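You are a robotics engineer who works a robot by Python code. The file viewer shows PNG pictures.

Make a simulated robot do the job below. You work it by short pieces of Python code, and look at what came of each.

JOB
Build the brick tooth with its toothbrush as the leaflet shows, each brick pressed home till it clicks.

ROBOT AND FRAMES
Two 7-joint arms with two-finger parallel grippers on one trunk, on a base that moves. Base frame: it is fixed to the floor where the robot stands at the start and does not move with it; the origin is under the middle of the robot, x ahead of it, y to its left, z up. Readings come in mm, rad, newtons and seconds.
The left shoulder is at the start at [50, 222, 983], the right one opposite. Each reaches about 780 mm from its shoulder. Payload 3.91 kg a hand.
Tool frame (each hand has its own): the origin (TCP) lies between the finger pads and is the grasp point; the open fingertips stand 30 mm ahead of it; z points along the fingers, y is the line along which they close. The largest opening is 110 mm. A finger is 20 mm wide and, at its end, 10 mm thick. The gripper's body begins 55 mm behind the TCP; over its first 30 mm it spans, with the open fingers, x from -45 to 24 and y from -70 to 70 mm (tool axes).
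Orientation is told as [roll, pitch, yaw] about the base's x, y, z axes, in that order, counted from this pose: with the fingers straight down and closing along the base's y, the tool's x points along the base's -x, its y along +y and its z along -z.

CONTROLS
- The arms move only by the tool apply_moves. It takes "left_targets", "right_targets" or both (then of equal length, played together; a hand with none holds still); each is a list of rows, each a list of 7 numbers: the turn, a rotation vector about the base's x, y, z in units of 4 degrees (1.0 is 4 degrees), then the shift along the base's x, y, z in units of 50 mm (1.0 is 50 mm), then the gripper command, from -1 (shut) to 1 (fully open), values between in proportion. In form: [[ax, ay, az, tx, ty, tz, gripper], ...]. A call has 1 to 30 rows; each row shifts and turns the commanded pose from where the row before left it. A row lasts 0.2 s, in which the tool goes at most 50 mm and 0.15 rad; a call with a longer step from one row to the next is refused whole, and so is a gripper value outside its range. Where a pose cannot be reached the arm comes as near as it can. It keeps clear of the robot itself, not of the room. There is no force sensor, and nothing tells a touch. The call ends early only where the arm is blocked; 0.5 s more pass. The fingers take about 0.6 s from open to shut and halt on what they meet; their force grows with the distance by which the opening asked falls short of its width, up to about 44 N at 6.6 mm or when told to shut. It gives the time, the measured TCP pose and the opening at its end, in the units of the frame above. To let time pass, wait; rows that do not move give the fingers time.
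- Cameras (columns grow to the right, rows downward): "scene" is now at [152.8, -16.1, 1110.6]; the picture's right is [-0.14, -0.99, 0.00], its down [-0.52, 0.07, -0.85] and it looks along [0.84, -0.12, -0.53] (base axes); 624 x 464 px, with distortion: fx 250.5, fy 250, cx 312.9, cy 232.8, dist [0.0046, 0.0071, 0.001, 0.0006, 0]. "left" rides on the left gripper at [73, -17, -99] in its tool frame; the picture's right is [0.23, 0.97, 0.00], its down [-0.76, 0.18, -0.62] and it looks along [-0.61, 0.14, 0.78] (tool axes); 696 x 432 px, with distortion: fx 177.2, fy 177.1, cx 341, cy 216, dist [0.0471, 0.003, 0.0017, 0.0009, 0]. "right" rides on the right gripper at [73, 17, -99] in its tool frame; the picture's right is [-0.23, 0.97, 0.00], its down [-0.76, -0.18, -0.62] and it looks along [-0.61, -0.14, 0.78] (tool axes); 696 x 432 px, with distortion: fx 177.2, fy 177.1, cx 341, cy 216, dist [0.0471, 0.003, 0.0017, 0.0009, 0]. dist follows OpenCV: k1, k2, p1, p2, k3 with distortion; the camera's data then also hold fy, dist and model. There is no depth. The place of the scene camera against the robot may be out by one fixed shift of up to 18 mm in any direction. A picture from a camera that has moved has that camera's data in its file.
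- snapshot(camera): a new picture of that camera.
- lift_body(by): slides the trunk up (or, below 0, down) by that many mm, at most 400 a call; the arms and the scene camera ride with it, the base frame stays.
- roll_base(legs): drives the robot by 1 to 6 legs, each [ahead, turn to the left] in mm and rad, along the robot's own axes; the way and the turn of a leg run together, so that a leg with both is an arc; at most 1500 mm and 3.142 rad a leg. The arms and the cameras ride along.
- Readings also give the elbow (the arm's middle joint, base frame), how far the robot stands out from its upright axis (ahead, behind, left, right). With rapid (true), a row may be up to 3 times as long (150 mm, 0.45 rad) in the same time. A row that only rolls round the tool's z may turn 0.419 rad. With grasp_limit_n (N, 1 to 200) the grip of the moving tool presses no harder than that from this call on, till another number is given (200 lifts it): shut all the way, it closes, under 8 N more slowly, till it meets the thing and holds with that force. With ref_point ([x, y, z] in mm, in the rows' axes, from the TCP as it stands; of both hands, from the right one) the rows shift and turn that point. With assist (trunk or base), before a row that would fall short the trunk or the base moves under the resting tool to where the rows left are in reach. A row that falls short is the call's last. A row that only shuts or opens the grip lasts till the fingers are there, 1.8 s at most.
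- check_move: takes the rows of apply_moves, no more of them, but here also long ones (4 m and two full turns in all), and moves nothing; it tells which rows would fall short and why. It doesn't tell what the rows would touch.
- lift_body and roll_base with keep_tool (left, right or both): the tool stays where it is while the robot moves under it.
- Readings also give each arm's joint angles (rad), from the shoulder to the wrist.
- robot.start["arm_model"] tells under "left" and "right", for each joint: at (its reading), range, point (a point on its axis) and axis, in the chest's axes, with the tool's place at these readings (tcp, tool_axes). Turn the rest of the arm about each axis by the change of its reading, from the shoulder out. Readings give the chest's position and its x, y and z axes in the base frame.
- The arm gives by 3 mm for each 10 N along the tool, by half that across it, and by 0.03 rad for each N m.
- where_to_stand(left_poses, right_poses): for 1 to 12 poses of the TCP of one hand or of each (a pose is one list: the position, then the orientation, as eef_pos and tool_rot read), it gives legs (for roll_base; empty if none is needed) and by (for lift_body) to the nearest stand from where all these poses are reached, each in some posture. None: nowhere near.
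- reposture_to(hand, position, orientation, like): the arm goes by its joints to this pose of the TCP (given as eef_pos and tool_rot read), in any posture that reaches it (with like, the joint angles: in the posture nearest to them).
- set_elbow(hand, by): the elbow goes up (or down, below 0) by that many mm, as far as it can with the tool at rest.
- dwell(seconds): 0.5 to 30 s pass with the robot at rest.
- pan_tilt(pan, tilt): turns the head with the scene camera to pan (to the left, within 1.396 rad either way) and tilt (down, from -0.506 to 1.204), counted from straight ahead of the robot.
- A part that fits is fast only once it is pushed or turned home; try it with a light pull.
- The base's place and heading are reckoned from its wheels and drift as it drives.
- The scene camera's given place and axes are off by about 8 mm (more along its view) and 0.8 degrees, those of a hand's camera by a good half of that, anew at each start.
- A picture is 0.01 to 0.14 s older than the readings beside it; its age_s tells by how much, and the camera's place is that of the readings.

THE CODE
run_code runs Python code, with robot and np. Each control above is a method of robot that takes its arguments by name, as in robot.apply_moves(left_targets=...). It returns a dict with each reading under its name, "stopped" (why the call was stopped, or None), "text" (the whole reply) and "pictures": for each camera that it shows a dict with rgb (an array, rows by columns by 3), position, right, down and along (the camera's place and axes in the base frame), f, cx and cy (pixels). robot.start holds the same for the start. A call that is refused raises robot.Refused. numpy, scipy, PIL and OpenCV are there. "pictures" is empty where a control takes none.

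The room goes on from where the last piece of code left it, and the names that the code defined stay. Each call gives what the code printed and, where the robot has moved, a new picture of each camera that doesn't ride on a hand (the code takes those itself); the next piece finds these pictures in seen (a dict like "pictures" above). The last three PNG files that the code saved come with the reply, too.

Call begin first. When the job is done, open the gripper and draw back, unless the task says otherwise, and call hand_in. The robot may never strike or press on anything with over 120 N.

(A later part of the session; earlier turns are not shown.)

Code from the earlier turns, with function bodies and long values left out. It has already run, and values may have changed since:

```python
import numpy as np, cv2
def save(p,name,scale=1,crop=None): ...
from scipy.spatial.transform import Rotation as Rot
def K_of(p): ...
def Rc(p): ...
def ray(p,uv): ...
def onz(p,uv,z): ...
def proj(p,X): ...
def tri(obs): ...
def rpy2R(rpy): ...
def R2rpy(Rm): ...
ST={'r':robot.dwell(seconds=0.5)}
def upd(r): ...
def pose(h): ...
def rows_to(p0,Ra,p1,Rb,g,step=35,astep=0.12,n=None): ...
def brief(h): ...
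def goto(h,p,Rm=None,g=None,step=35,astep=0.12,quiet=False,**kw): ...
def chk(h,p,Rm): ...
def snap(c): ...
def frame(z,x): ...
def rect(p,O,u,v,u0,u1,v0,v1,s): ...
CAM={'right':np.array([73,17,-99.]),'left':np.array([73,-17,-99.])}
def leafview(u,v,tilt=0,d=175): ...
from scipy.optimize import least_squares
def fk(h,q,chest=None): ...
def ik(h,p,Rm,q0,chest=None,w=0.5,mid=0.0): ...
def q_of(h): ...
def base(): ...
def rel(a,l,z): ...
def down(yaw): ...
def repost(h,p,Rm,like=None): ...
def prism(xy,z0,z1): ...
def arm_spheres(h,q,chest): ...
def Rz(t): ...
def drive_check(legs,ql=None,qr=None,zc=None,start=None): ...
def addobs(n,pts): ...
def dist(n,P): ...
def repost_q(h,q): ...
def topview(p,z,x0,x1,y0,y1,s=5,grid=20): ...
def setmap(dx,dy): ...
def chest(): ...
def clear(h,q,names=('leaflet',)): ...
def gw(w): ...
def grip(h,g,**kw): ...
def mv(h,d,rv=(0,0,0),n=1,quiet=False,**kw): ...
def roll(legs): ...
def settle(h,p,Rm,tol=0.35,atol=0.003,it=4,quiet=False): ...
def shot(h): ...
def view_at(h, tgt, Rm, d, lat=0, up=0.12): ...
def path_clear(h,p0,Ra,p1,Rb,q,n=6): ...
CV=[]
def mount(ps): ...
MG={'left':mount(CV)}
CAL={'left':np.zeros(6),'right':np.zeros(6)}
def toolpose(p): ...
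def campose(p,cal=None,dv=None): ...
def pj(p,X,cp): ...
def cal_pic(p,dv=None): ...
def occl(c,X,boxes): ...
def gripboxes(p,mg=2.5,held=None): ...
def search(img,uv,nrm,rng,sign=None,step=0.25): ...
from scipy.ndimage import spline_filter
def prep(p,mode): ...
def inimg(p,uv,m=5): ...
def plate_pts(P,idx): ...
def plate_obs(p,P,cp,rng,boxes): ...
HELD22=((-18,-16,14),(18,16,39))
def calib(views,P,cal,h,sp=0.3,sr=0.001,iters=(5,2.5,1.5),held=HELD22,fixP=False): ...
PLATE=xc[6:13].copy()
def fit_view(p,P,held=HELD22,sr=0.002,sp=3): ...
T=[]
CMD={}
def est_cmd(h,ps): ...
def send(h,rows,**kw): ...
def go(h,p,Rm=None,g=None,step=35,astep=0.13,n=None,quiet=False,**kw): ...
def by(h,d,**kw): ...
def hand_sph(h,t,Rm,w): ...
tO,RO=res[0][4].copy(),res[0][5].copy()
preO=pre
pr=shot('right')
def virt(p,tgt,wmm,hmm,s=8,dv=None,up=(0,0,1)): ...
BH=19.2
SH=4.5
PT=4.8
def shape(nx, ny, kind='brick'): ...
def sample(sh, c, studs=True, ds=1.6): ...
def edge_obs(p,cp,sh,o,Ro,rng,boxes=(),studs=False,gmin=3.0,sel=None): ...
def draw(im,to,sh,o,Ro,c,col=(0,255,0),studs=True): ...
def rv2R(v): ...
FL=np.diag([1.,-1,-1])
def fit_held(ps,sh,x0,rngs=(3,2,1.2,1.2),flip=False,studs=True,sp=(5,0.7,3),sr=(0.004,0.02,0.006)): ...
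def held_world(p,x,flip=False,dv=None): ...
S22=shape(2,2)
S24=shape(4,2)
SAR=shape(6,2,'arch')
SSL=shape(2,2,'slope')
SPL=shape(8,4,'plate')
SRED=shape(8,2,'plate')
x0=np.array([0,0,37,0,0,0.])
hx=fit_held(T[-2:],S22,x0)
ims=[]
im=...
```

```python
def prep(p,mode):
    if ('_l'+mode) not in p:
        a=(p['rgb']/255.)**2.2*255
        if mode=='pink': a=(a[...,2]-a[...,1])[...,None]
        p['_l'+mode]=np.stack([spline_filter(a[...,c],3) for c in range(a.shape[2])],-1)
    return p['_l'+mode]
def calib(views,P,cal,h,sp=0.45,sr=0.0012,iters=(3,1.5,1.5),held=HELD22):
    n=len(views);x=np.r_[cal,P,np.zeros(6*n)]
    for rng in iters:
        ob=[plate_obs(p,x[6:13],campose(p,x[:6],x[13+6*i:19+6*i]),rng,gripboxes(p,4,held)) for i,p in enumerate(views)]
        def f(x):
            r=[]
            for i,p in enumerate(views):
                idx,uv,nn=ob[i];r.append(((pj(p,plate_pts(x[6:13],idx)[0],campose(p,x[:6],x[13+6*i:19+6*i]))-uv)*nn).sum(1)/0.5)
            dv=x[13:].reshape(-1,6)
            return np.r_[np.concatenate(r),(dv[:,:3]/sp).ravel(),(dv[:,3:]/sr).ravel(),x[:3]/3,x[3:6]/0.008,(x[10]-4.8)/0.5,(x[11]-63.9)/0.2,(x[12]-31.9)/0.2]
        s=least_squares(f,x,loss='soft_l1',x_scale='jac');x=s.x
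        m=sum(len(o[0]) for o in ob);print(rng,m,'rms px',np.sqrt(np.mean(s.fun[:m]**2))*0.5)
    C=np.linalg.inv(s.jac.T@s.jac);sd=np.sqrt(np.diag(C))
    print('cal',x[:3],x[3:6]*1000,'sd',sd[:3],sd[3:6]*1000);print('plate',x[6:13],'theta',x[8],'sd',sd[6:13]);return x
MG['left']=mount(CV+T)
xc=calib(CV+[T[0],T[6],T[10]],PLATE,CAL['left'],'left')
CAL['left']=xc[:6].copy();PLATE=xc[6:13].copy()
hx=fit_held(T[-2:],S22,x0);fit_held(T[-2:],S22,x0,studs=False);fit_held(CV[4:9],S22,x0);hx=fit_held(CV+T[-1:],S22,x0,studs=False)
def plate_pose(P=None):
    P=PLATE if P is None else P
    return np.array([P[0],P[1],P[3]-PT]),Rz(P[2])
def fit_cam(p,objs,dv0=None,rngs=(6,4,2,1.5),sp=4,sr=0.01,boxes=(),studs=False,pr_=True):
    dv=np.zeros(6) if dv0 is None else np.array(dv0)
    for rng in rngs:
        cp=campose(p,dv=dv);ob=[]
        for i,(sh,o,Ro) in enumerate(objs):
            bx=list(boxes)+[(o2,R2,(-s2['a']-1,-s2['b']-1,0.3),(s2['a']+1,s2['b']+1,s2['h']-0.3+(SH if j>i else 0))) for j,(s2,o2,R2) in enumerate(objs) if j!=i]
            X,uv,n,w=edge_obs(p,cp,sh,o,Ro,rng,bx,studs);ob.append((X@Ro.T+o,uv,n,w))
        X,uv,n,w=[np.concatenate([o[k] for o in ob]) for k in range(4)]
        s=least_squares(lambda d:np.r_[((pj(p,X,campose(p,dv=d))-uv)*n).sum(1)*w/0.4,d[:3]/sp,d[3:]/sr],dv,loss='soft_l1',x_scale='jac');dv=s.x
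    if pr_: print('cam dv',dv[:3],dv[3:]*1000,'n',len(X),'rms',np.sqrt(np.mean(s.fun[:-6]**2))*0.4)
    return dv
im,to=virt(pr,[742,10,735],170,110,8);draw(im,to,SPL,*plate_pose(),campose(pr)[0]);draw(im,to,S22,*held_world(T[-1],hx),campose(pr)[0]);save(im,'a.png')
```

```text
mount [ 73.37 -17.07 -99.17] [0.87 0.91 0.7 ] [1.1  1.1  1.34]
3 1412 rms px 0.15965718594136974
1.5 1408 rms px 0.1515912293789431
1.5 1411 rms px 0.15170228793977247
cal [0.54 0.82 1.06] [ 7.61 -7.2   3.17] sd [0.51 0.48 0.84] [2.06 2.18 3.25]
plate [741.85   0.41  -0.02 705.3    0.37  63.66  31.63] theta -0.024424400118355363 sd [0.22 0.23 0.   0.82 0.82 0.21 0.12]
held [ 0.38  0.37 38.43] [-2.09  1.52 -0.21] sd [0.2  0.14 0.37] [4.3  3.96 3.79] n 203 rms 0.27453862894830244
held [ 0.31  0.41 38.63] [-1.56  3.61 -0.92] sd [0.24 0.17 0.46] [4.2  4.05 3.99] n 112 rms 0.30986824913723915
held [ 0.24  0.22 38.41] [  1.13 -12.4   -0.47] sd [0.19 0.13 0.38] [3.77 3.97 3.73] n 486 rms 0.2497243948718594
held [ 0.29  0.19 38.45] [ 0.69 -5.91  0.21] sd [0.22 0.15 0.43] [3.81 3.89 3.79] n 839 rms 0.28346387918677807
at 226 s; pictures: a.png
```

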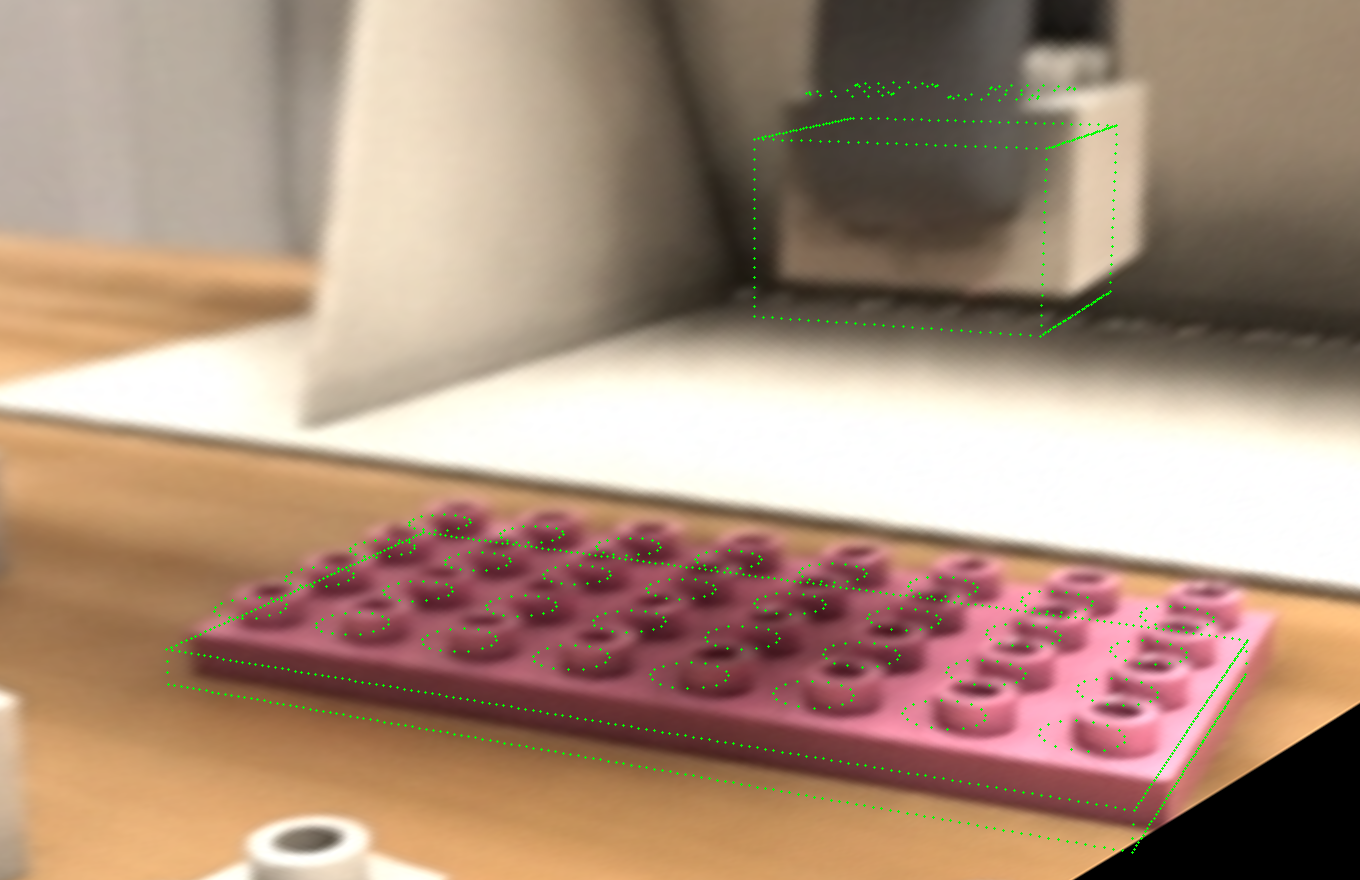

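```python
def unvirt(p,tgt,wmm,hmm,s,px,dv=None,up=(0,0,1)):
    cp=campose(p,dv=dv);z=np.array(tgt,float)-cp[0];z/=np.linalg.norm(z);x=np.cross(z,up);x/=np.linalg.norm(x);y=np.cross(z,x)
    px=np.array(px,float);X=np.array(tgt,float)+np.outer(px[:,0]/s-wmm/2,x)+np.outer(px[:,1]/s-hmm/2,y);return pj(p,X,cp)
px=[(193,635),(197,673),(1170,782),(1277,615),(1118,708),(270,590),(460,508),(1207,591),(720,655),(857,554)]
Lp=np.array([(63.9,31.9,PT),(63.9,31.9,0),(-63.9,31.9,PT),(-63.9,-31.9,PT),(-56,24,PT+SH),(56,24,PT+SH),(56,-24,PT+SH),(-56,-24,PT+SH),(-8,24,PT+SH),(-8,-24,PT+SH)])
uv=unvirt(pr,[742,10,735],170,110,8,px);o,Ro=plate_pose();Wp=Lp@Ro.T+o
s=least_squares(lambda d:np.r_[((pj(pr,Wp,campose(pr,dv=d))-uv)/0.4).ravel(),d[:3]/4,d[3:]/0.01],np.zeros(6),x_scale='jac');dvR=s.x;print(dvR,s.fun[:-6].reshape(-1,2)*0.4)
dvR=fit_cam(pr,[(SPL,)+plate_pose()],dvR,rngs=(2,1.5),studs=True)
im,to=virt(pr,[742,10,735],170,110,8,dv=dvR);c=campose(pr,dv=dvR)[0];draw(im,to,SPL,*plate_pose(),c);draw(im,to,S22,*held_world(T[-1],hx),c);save(im,'a.png')
```

```text
[ 2.36  0.54 -2.68  0.   -0.01 -0.  ] [[ 0.08 -0.21]
 [ 0.71  0.2 ]
 [-0.27  0.11]
 [ 0.04 -0.05]
 [ 0.17 -0.15]
 [-1.02 -0.15]
 [-0.16  0.05]
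 [ 0.03 -0.22]
 [ 0.35  0.12]
 [ 0.02  0.29]]
cam dv [ 2.47  1.63 -2.24] [ 3.85 -8.22 -2.72] n 532 rms 0.46529402335811254
at 226 s; pictures: a.png
```

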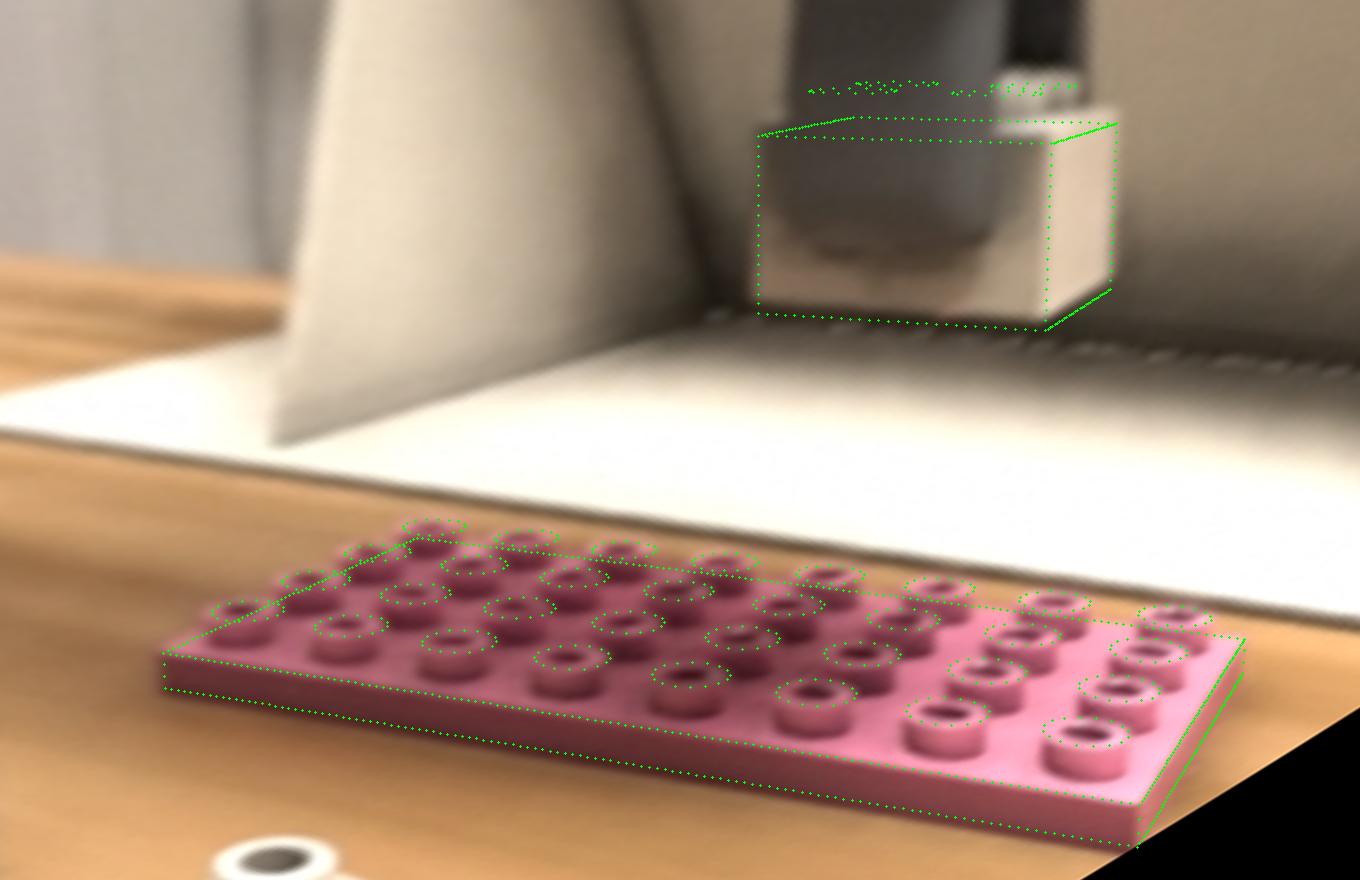

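```python
PLACED=[]   # (shape, x, z above the plate's top, flip)
def in_plate(x,z,flip=False):
    o,Ro=plate_pose();return o+Ro@np.array([x,0,PT+z]),Ro@(Rz(np.pi) if flip else np.eye(3))
def model(): return [(SPL,)+plate_pose()]+[(sh,)+in_plate(x,z,fl) for sh,x,z,fl in PLACED]
def held_box(sh,hx): return ((hx[0]-sh['a'],-sh['b'],hx[2]-sh['h']-SH),(hx[0]+sh['a'],sh['b'],hx[2]))
def scene_obs(p,cp,objs,rng,boxes,studs):
    ob=[]
    for i,(sh,o,Ro) in enumerate(objs):
        bx=list(boxes)
        for j,(s2,o2,R2) in enumerate(objs):
            if j==i or j==0: continue
            lower=o2[2]<o[2]-1;same=abs(o2[2]-o[2])<=1
            if lower: continue
            bx.append((o2,R2,(-s2['a']-1.2,-s2['b']-1.2,-0.5),(s2['a']+1.2,s2['b']+1.2,s2['h']+(SH if not same else 0.5))))
        sel=(lambda X,sh=sh:X[:,2]>0.5) 
        X,uv,n,w=edge_obs(p,cp,sh,o,Ro,rng,bx,studs,sel=sel);ob.append((X@Ro.T+o,uv,n,w))
    return [np.concatenate([o[k] for o in ob]) for k in range(4)]
def locate(p,held=None,dv0=None,rngs=(3,2,1.3,1.3),studs=True,sp=(3,3,1.0),sr=(0.0015,0.0015,0.02),objs=None,pr_=True):
    dv=np.zeros(6) if dv0 is None else np.array(dv0);objs=model() if objs is None else objs
    for rng in rngs:
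        bx=[(o+dv[:3],Rb,lo,hi) for o,Rb,lo,hi in gripboxes(p,2,held)]
        X,uv,n,w=scene_obs(p,campose(p,dv=dv),objs,rng,bx,studs)
        s=least_squares(lambda d:np.r_[((pj(p,X,campose(p,dv=d))-uv)*n).sum(1)*w/0.4,d[:3]/sp,d[3:]/sr],dv,loss='soft_l1',x_scale='jac');dv=s.x
    sd=np.sqrt(np.diag(np.linalg.inv(s.jac.T@s.jac)))
    if pr_: print('loc dv',dv[:3],dv[3:]*1000,'sd',sd[:3],'n',len(X),'rms',round(np.sqrt(np.mean(s.fun[:-6]**2))*0.4,2))
    return dv
def error(p,hx,dv,x,z,hflip=False,flip=False):
    o,Ro=held_world(p,hx,hflip,dv);ot,Rt=in_plate(x,z,flip)
    return ot-o,Rot.from_matrix(Rt@Ro.T).as_rotvec()
def side(tgt,w=110,h=70,s=9,over=None):
    global dvR
    pr=shot('right');im,to=virt(pr,tgt,w,h,s,dv=dvR)
    if over:
        for ob in over: draw(im,to,*ob,campose(pr,dv=dvR)[0],studs=False)
    return pr,im
def leftview(p,dv,sh,hx,tgt,hflip=False,w=90,h=70,s=9,extra=()):
    im,to=virt(p,tgt,w,h,s,dv=dv,up=(-1,0,0));c=campose(p,dv=dv)[0]
    if sh is not None: draw(im,to,sh,*held_world(p,hx,hflip,dv),c,studs=False)
    for ob in extra: draw(im,to,*ob,c,col=(255,255,0))
    return im
def hover_pose(hx,x,z,gap,hflip=False,flip=False):
    ot,Rt=in_plate(x,z,flip);Rb=rv2R(hx[3:])@FL@(Rz(np.pi) if hflip else np.eye(3));Rm=Rt@Rb.T
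    return ot+[0,0,gap]-Rm@hx[:3],Rm
hx[3:]=0
t1,R1=hover_pose(hx,-32,0,SH+4);print(t1,R2rpy(R1))
go('left',t1+[0,0,15],R1,step=15,grasp_limit_n=200)
go('left',t1,R1,step=5)
p=shot('left');hx2=fit_held([p],S22,hx);dv=locate(p,held_box(S22,hx));locate(p,held_box(S22,hx),studs=False)
e,er=error(p,hx,dv,-32,0);print('err',e,er*1000)
pr,im=side(in_plate(-32,8)[0],over=[(S22,)+held_world(p,hx,dv=dv),(SPL,)+plate_pose()])
save(im,'a.png');save(leftview(p,dv,S22,hx,in_plate(-15,5)[0],extra=model()),'b.png')
```

```text
[709.57   1.39 752.25] [0.   0.   3.12]
left cmd [709.57   1.39 767.25] err [0.83 0.71 1.05] [-2.07 -2.96  4.83] w 30.3
left cmd [709.57   1.39 752.25] err [0.53 0.91 1.65] [-0.07 -3.    4.83] w 30.3
held [ 0.3   0.32 38.38] [-0.06 -0.38  2.06] sd [0.19 0.13 0.39] [3.64 3.92 3.83] n 98 rms 0.16229102736499304
loc dv [-0.53  0.53  0.67] [ 0.45 -0.4  -1.79] sd [0.08 0.1  0.14] n 400 rms 0.19
loc dv [-0.53  0.55  0.77] [ 0.17 -0.19 -1.58] sd [0.09 0.1  0.16] n 155 rms 0.14
err [ -0.11  -1.12 -10.14] [-0.08  3.02 -4.01]
at 230 s; pictures: scene, a.png, b.png
```

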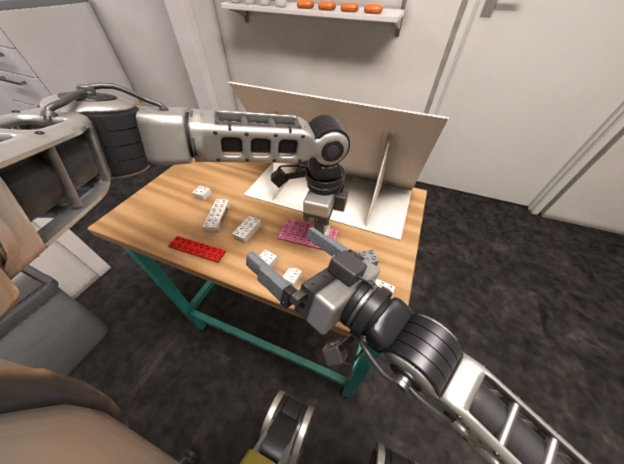

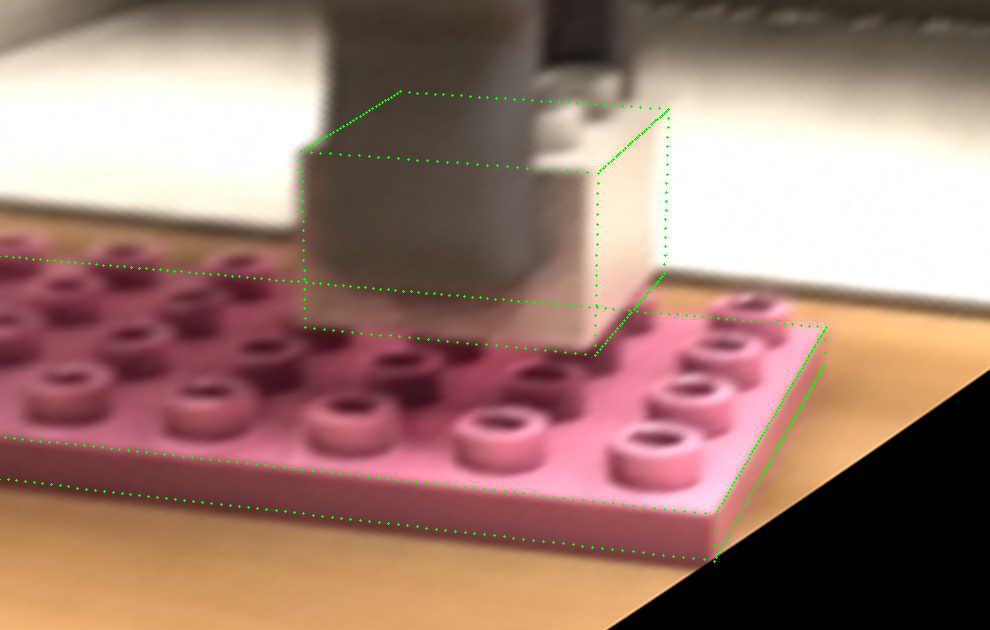

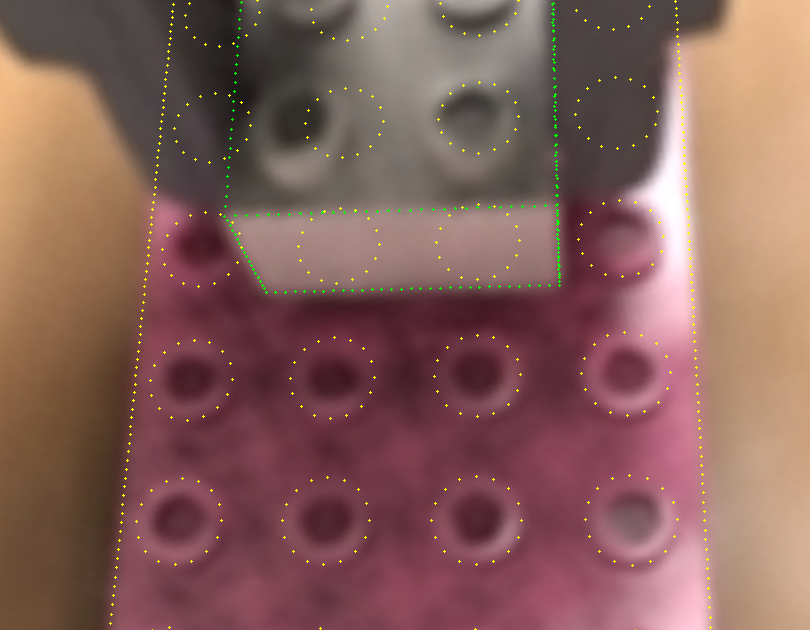

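```python
import inspect
def resize(sh,d):
    # shrink the outline by d on every side
    E=[]
    for A,B,n1,n2 in sh['E']:
        A=A.copy();B=B.copy()
        for P in(A,B):
            if abs(abs(P[0])-sh['a'])<1e-6: P[0]-=np.sign(P[0])*d
            P[1]-=np.sign(P[1])*d
        E.append((A,B,n1,n2))
    sh['E']=E;sh['a']-=d;sh['b']-=d
for sh in(S22,S24,SAR,SSL,SPL,SRED): resize(sh,0.1)
hx=fit_held([p],S22,hx,sr=(0.002,0.004,0.004));dv=locate(p,held_box(S22,hx))
e,er=error(p,hx,dv,-32,0);print('err',e,er*1000)
def correct(e,er,gap,usetilt=False):
    rv=er.copy()
    if not usetilt: rv[:2]=0
    p0,Ra=CMD['left'];go('left',p0+e+[0,0,gap],rv2R(rv)@Ra,step=3,quiet=True)
correct(e,er,SH+1.5,True)
p=shot('left');dv=locate(p,held_box(S22,hx));e,er=error(p,hx,dv,-32,0);print('err',e,er*1000)
pr,im=side(in_plate(-32,8)[0],over=[(S22,)+held_world(p,hx,dv=dv),(SPL,)+plate_pose()])
save(im,'a.png');save(leftview(p,dv,S22,hx,in_plate(-15,5)[0],extra=model()),'b.png')
```

```text
held [ 0.66  0.27 37.79] [-0.2  -1.25  1.81] sd [0.2  0.12 0.41] [1.96 2.99 3.25] n 93 rms 0.15597644189174867
loc dv [-0.55  0.47  0.28] [ 0.47 -0.18 -1.77] sd [0.08 0.1  0.14] n 398 rms 0.18
err [ -0.45  -0.99 -10.42] [ 0.06  1.54 -2.22]
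loc dv [0.49 0.2  0.41] [ 0.31  0.22 -0.22] sd [0.07 0.09 0.14] n 397 rms 0.18
err [ 0.27  0.47 -5.86] [-1.12  1.99 -2.46]
at 231 s; pictures: scene, a.png, b.png
```

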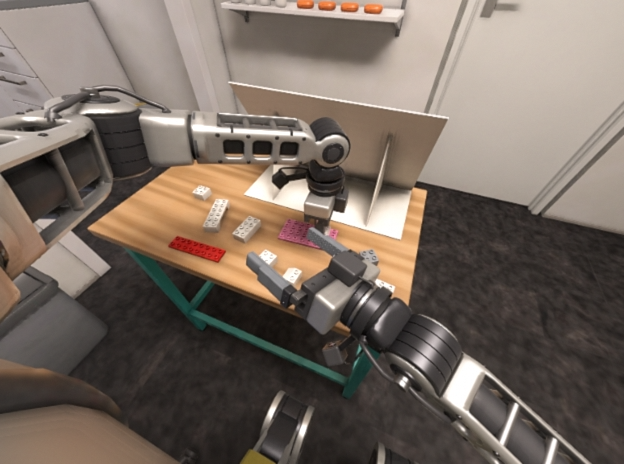

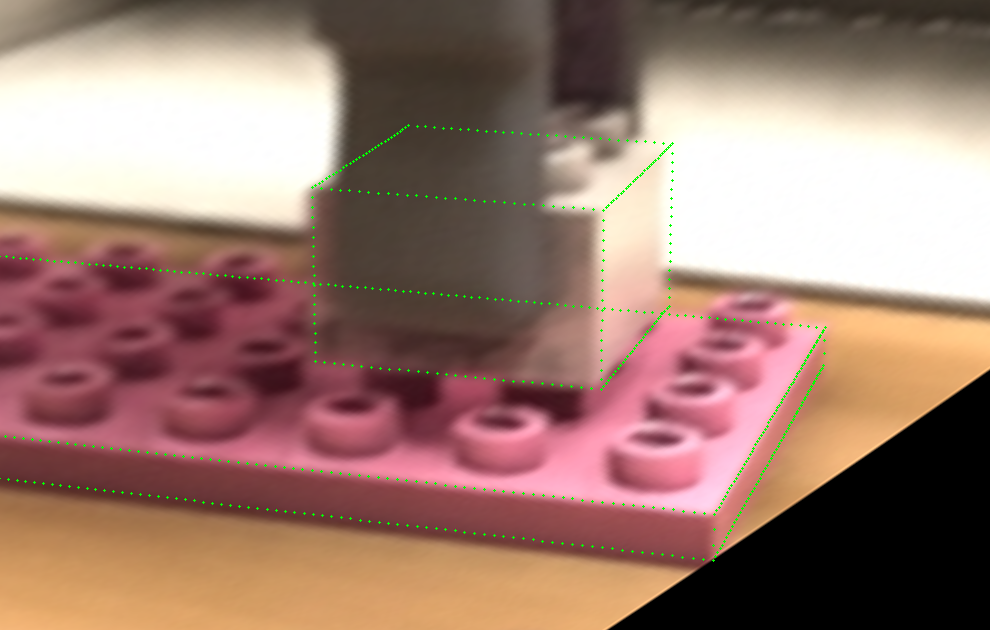

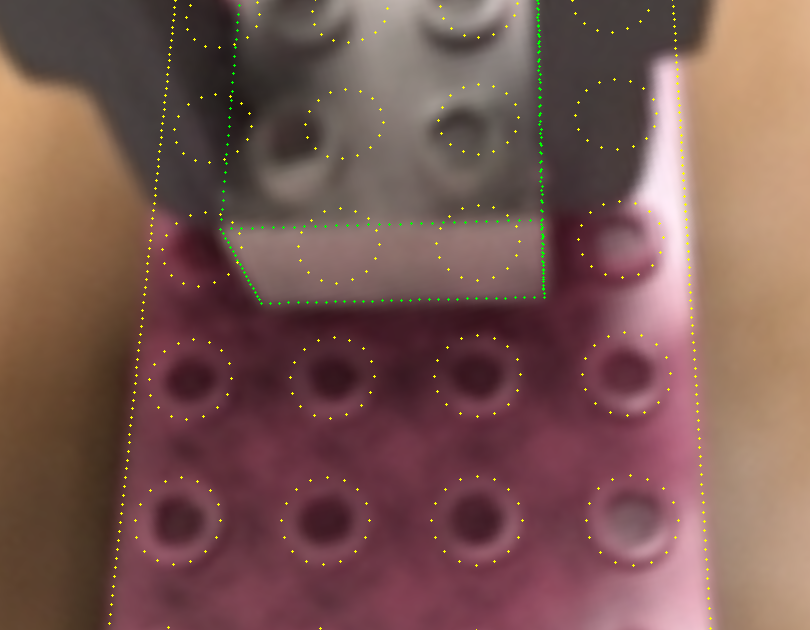

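```python
LOG=[]
def step_down(sh,hx,x,z,dz,lat=(0,0),hflip=False,flip=False,sidetgt=None,**kw):
    by('left',[lat[0],lat[1],-dz],step=1.5,quiet=True)
    p=shot('left');dv=locate(p,held_box(sh,hx),pr_=False,sp=(3,3,2),sr=(0.003,0.003,0.02),**kw);h2=fit_held_q([p],sh,hx,flip=hflip)
    e,er=error(p,h2,dv,x,z,hflip,flip);over=ZREF[0]-CMD['left'][0][2]
    print('cmd below seat %.1f'%over,'gap %.2f'%-e[2],'lat',e[:2],'rot',er*1000,'slip',h2[:3]-hx[:3],'read-cmd',p['tcp']-CMD['left'][0],'dv',dv[:3],'F~%.0f'%((over-e[2]+hx[2]-h2[2]*1-(hx[2]-h2[2])*0)/0.3))
    LOG.append((p,dv,h2));return p,dv,h2,e
import io,contextlib
def fit_held_q(ps,sh,hx,**kw):
    with contextlib.redirect_stdout(io.StringIO()): return fit_held(ps,sh,hx,sr=(0.002,0.006,0.004),sp=(0.5,0.3,1.0),**kw)
ZREF=[CMD['left'][0][2]+e[2]]
ims=[]
for i,(dz,lat) in enumerate([(2.5,e[:2]*0.6),(1.5,(0,0)),(1.5,(0,0)),(1.5,(0,0))]):
    p,dv,h2,e=step_down(S22,hx,-32,0,dz,lat)
    ims.append(side(in_plate(-32,6)[0],80,45,9)[1])
save(np.vstack([np.hstack(ims[:2]),np.hstack(ims[2:])]),'a.png')
```

```text
cmd below seat -3.4 gap 3.89 lat [0.47 0.07] rot [-2.26  0.69  1.8 ] slip [-0.09  0.06  0.1 ] read-cmd [ 1.02 -1.19  1.87] dv [-1.48  1.12  0.  ] F~1
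cmd below seat -1.9 gap 3.48 lat [0.49 0.05] rot [-1.75  1.81  2.33] slip [-0.11  0.06  0.14] read-cmd [ 1.02 -1.19  2.97] dv [-1.52  1.12 -0.02] F~5
cmd below seat -0.4 gap 3.26 lat [0.5  0.05] rot [-1.66  2.65  1.97] slip [-0.1   0.03  0.14] read-cmd [-0.08  0.41  4.07] dv [-0.96  0.31  0.07] F~9
cmd below seat 1.1 gap 3.14 lat [0.48 0.05] rot [-0.25  2.8   2.26] slip [-0.09  0.03  0.12] read-cmd [-0.08  0.31  5.37] dv [-0.44  0.77 -0.1 ] F~14
at 237 s; pictures: scene, a.png
```

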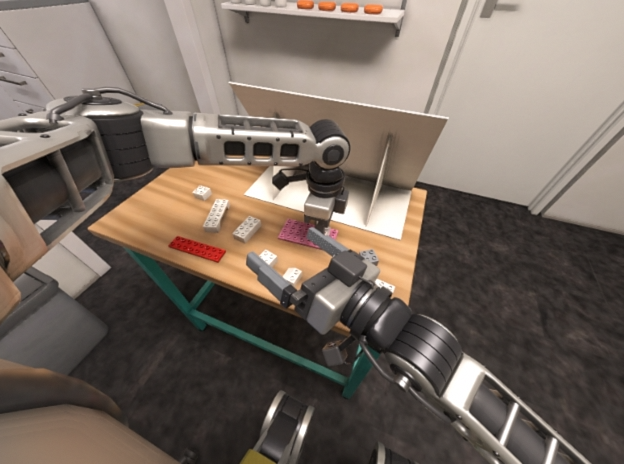

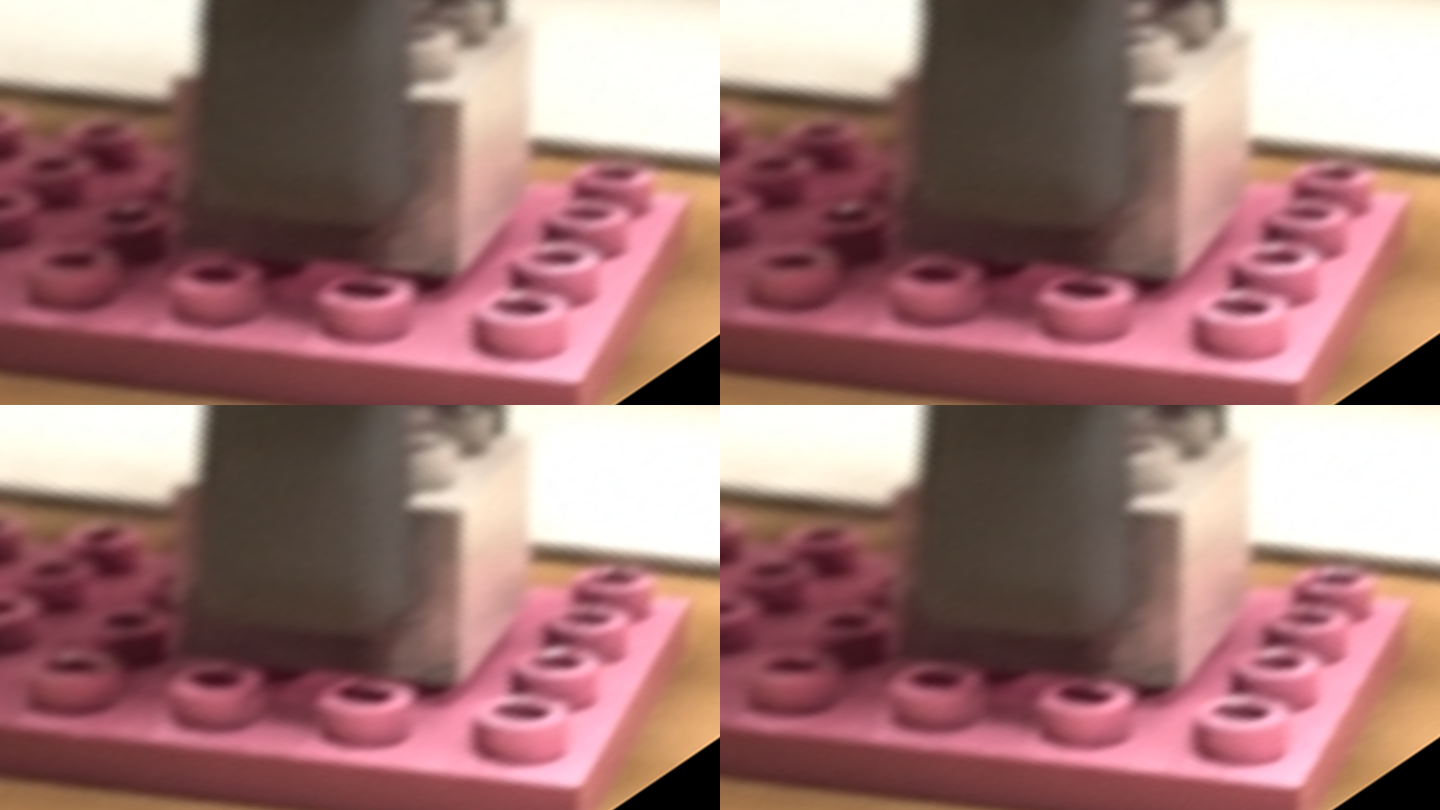

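```python
ims=[]
for i in range(4):
    p,dv,h2,e=step_down(S22,hx,-32,0,1.6)
    ims.append(side(in_plate(-32,6)[0],80,45,9)[1])
    if -e[2]<0.6: break
while len(ims)<4: ims.append(ims[-1]*0)
save(np.vstack([np.hstack(ims[:2]),np.hstack(ims[2:])]),'a.png')
```

```text
cmd below seat 2.7 gap 2.90 lat [0.49 0.05] rot [-0.78 -0.22  2.42] slip [-0.09  0.01  0.02] read-cmd [-0.08  0.31  6.67] dv [-0.46  0.72 -0.14] F~19
cmd below seat 4.3 gap 1.08 lat [ 0.35 -0.07] rot [-2.86 -7.65  7.18] slip [ 0.05 -0.05 -0.56] read-cmd [-0.38  0.51  6.57] dv [-0.89  1.07 -0.23] F~20
cmd below seat 5.9 gap 1.07 lat [ 0.29 -0.1 ] rot [ -1.75 -10.02   6.82] slip [ 0.12 -0.1  -0.79] read-cmd [-0.48  0.51  7.87] dv [-0.85  1.06 -0.17] F~26
cmd below seat 7.5 gap 1.04 lat [ 0.25 -0.09] rot [-2.46 -8.08  6.34] slip [ 0.15 -0.1  -0.8 ] read-cmd [-0.48  0.41  9.47] dv [-0.84  1.11 -0.21] F~31
at 243 s; pictures: scene, a.png
```

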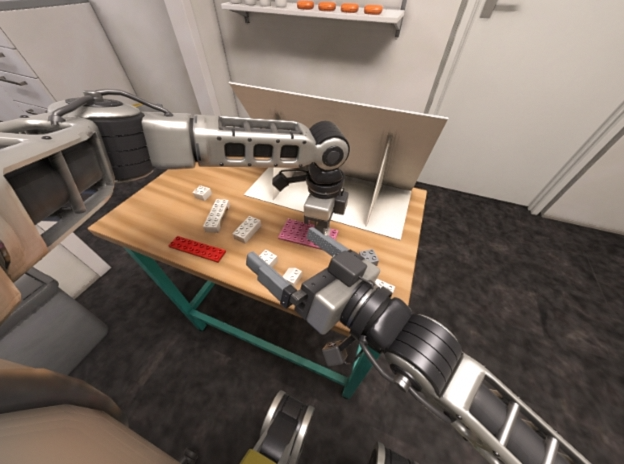

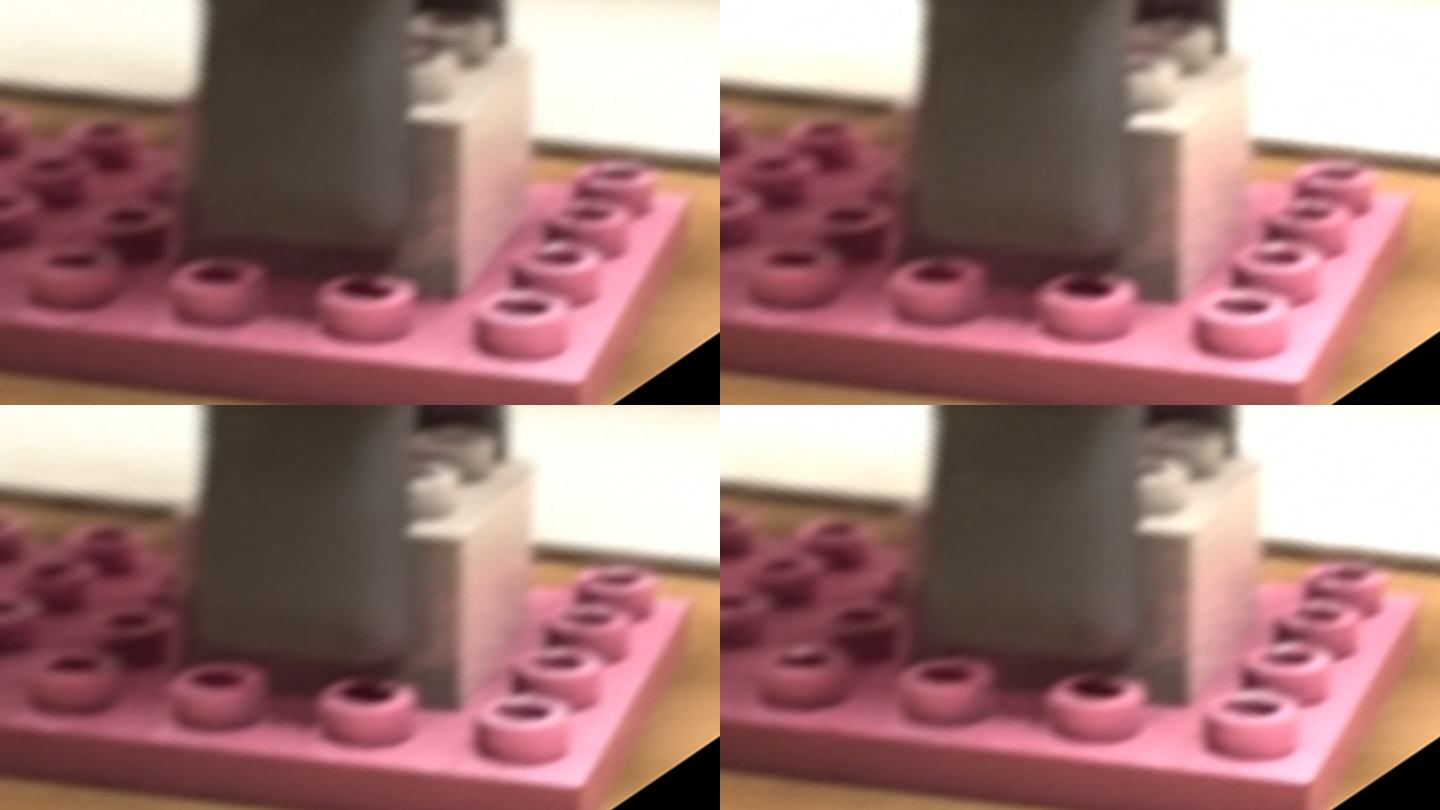

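```python
by('left',[0,0,7.5],step=2.5)
go('left',CMD['left'][0],g=gw(46),n=1)
by('left',[0,0,45],step=15)
PLACED.append((S22,-32,0,False))
def side_check(tgt,w=150,h=80,s=9,over=True,objs=None,refit=True):
    global dvR
    pr=shot('right');objs=model() if objs is None else objs
    if refit: dvR=fit_cam(pr,objs[:1],dvR,rngs=(3,2,1.5),studs=False,boxes=[(o,Ro,(-sh['a']-1,-sh['b']-1,0),(sh['a']+1,sh['b']+1,sh['h']+SH)) for sh,o,Ro in objs[1:]],sp=3,sr=0.006)
    im,to=virt(pr,tgt,w,h,s,dv=dvR);im2=im.copy()
    for ob in objs: draw(im2,to,*ob,campose(pr,dv=dvR)[0],studs=False)
    return pr,im,im2
pr,im,im2=side_check(in_plate(-25,8)[0],100,55,10);save(np.vstack([im,im2]),'a.png')
p=shot('left');dv=locate(p);save(leftview(p,dv,None,None,in_plate(-15,10)[0],w=110,h=90,s=8,extra=model()),'b.png')
```

```text
left cmd [709.28   0.69 741.93] err [-0.58  1.91  1.17] [ 1.96 -0.6   0.05] w 30.3
left cmd [709.28   0.69 741.93] err [-1.18 -0.09  1.77] [ 1.96 -0.6   0.05] w 46.1
left cmd [709.28   0.69 786.93] err [-0.18  0.71  0.87] [ 1.96 -0.6   0.05] w 46.1
cam dv [ 4.05 -1.43 -3.16] [ 1.55 -6.87 -5.15] n 160 rms 0.34609077836067204
loc dv [-0.08 -0.37 -0.11] [-0.21  0.23 -0.87] sd [0.12 0.12 0.12] n 597 rms 0.24
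at 247 s; pictures: scene, a.png, b.png
```

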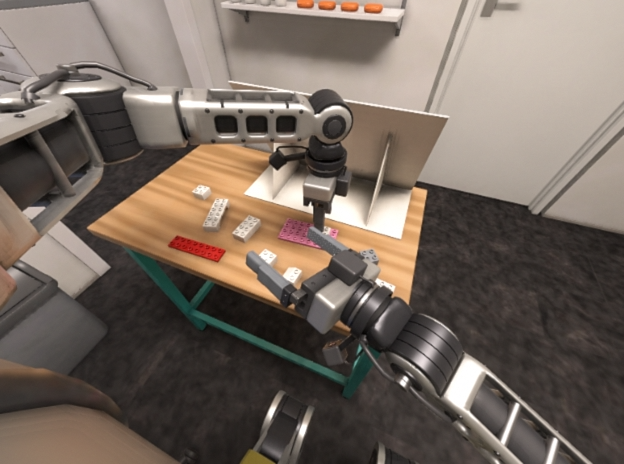

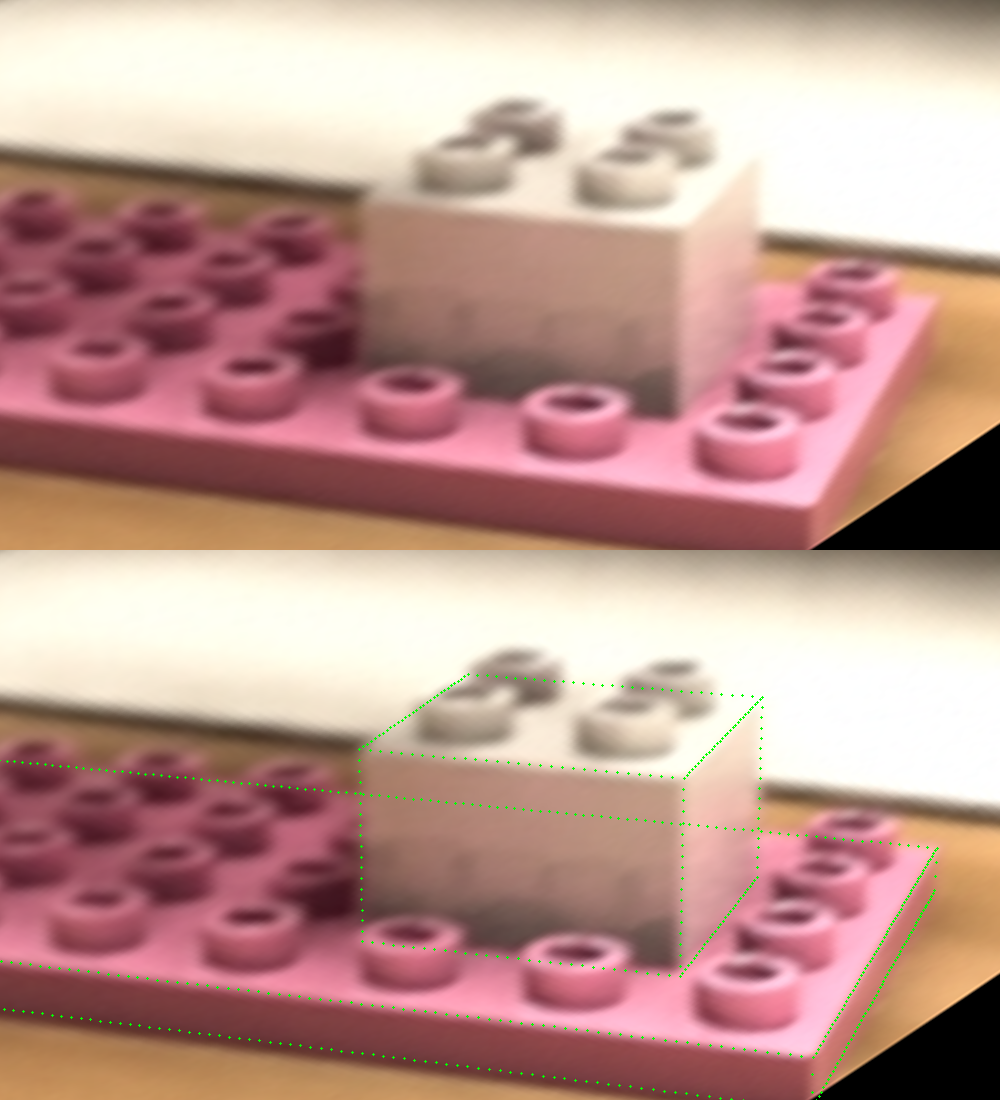

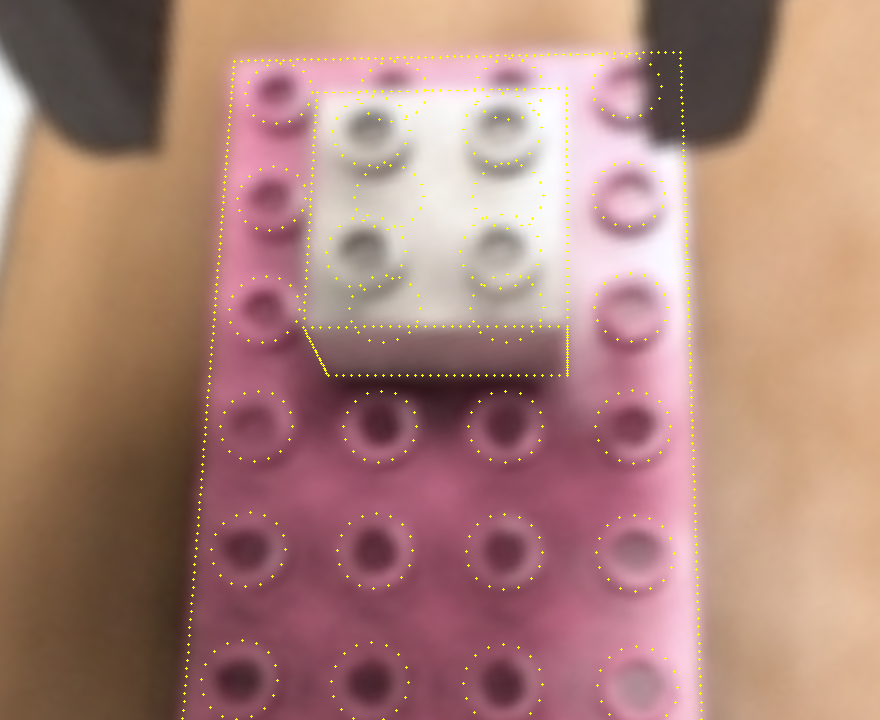

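```python
def rhome():
    go('right',preO,RO,step=35,quiet=True)
def rwatch():
    go('right',tO,RO,step=35,quiet=True)
rhome()
ZT=PLATE[3]-PT
go('left',[760,50,860],down(-2.4),g=gw(60))
go('left',[790,50,860],down(-1.6))
SV=[shot('left')]
go('left',[950,20,860],down(-1.6))
SV.append(shot('left'))
save(topview(cal_pic(SV[0]),ZT+BH,630,930,-50,170,5),'a.png')
save(topview(cal_pic(SV[1]),ZT+BH,820,1120,-110,150,4),'b.png')
```

```text
left cmd [760.  50. 860.] err [0.3 0.3 1.8] [3.56 0.56 4.  ] w 60.3
left cmd [790.  50. 860.] err [0.9 1.  2.4] [-4.97  1.14  4.  ] w 60.3
left cmd [950.  20. 860.] err [-0.5 -0.7  2.1] [-2.94  2.09 -0.  ] w 60.3
at 254 s; pictures: scene, a.png, b.png
```

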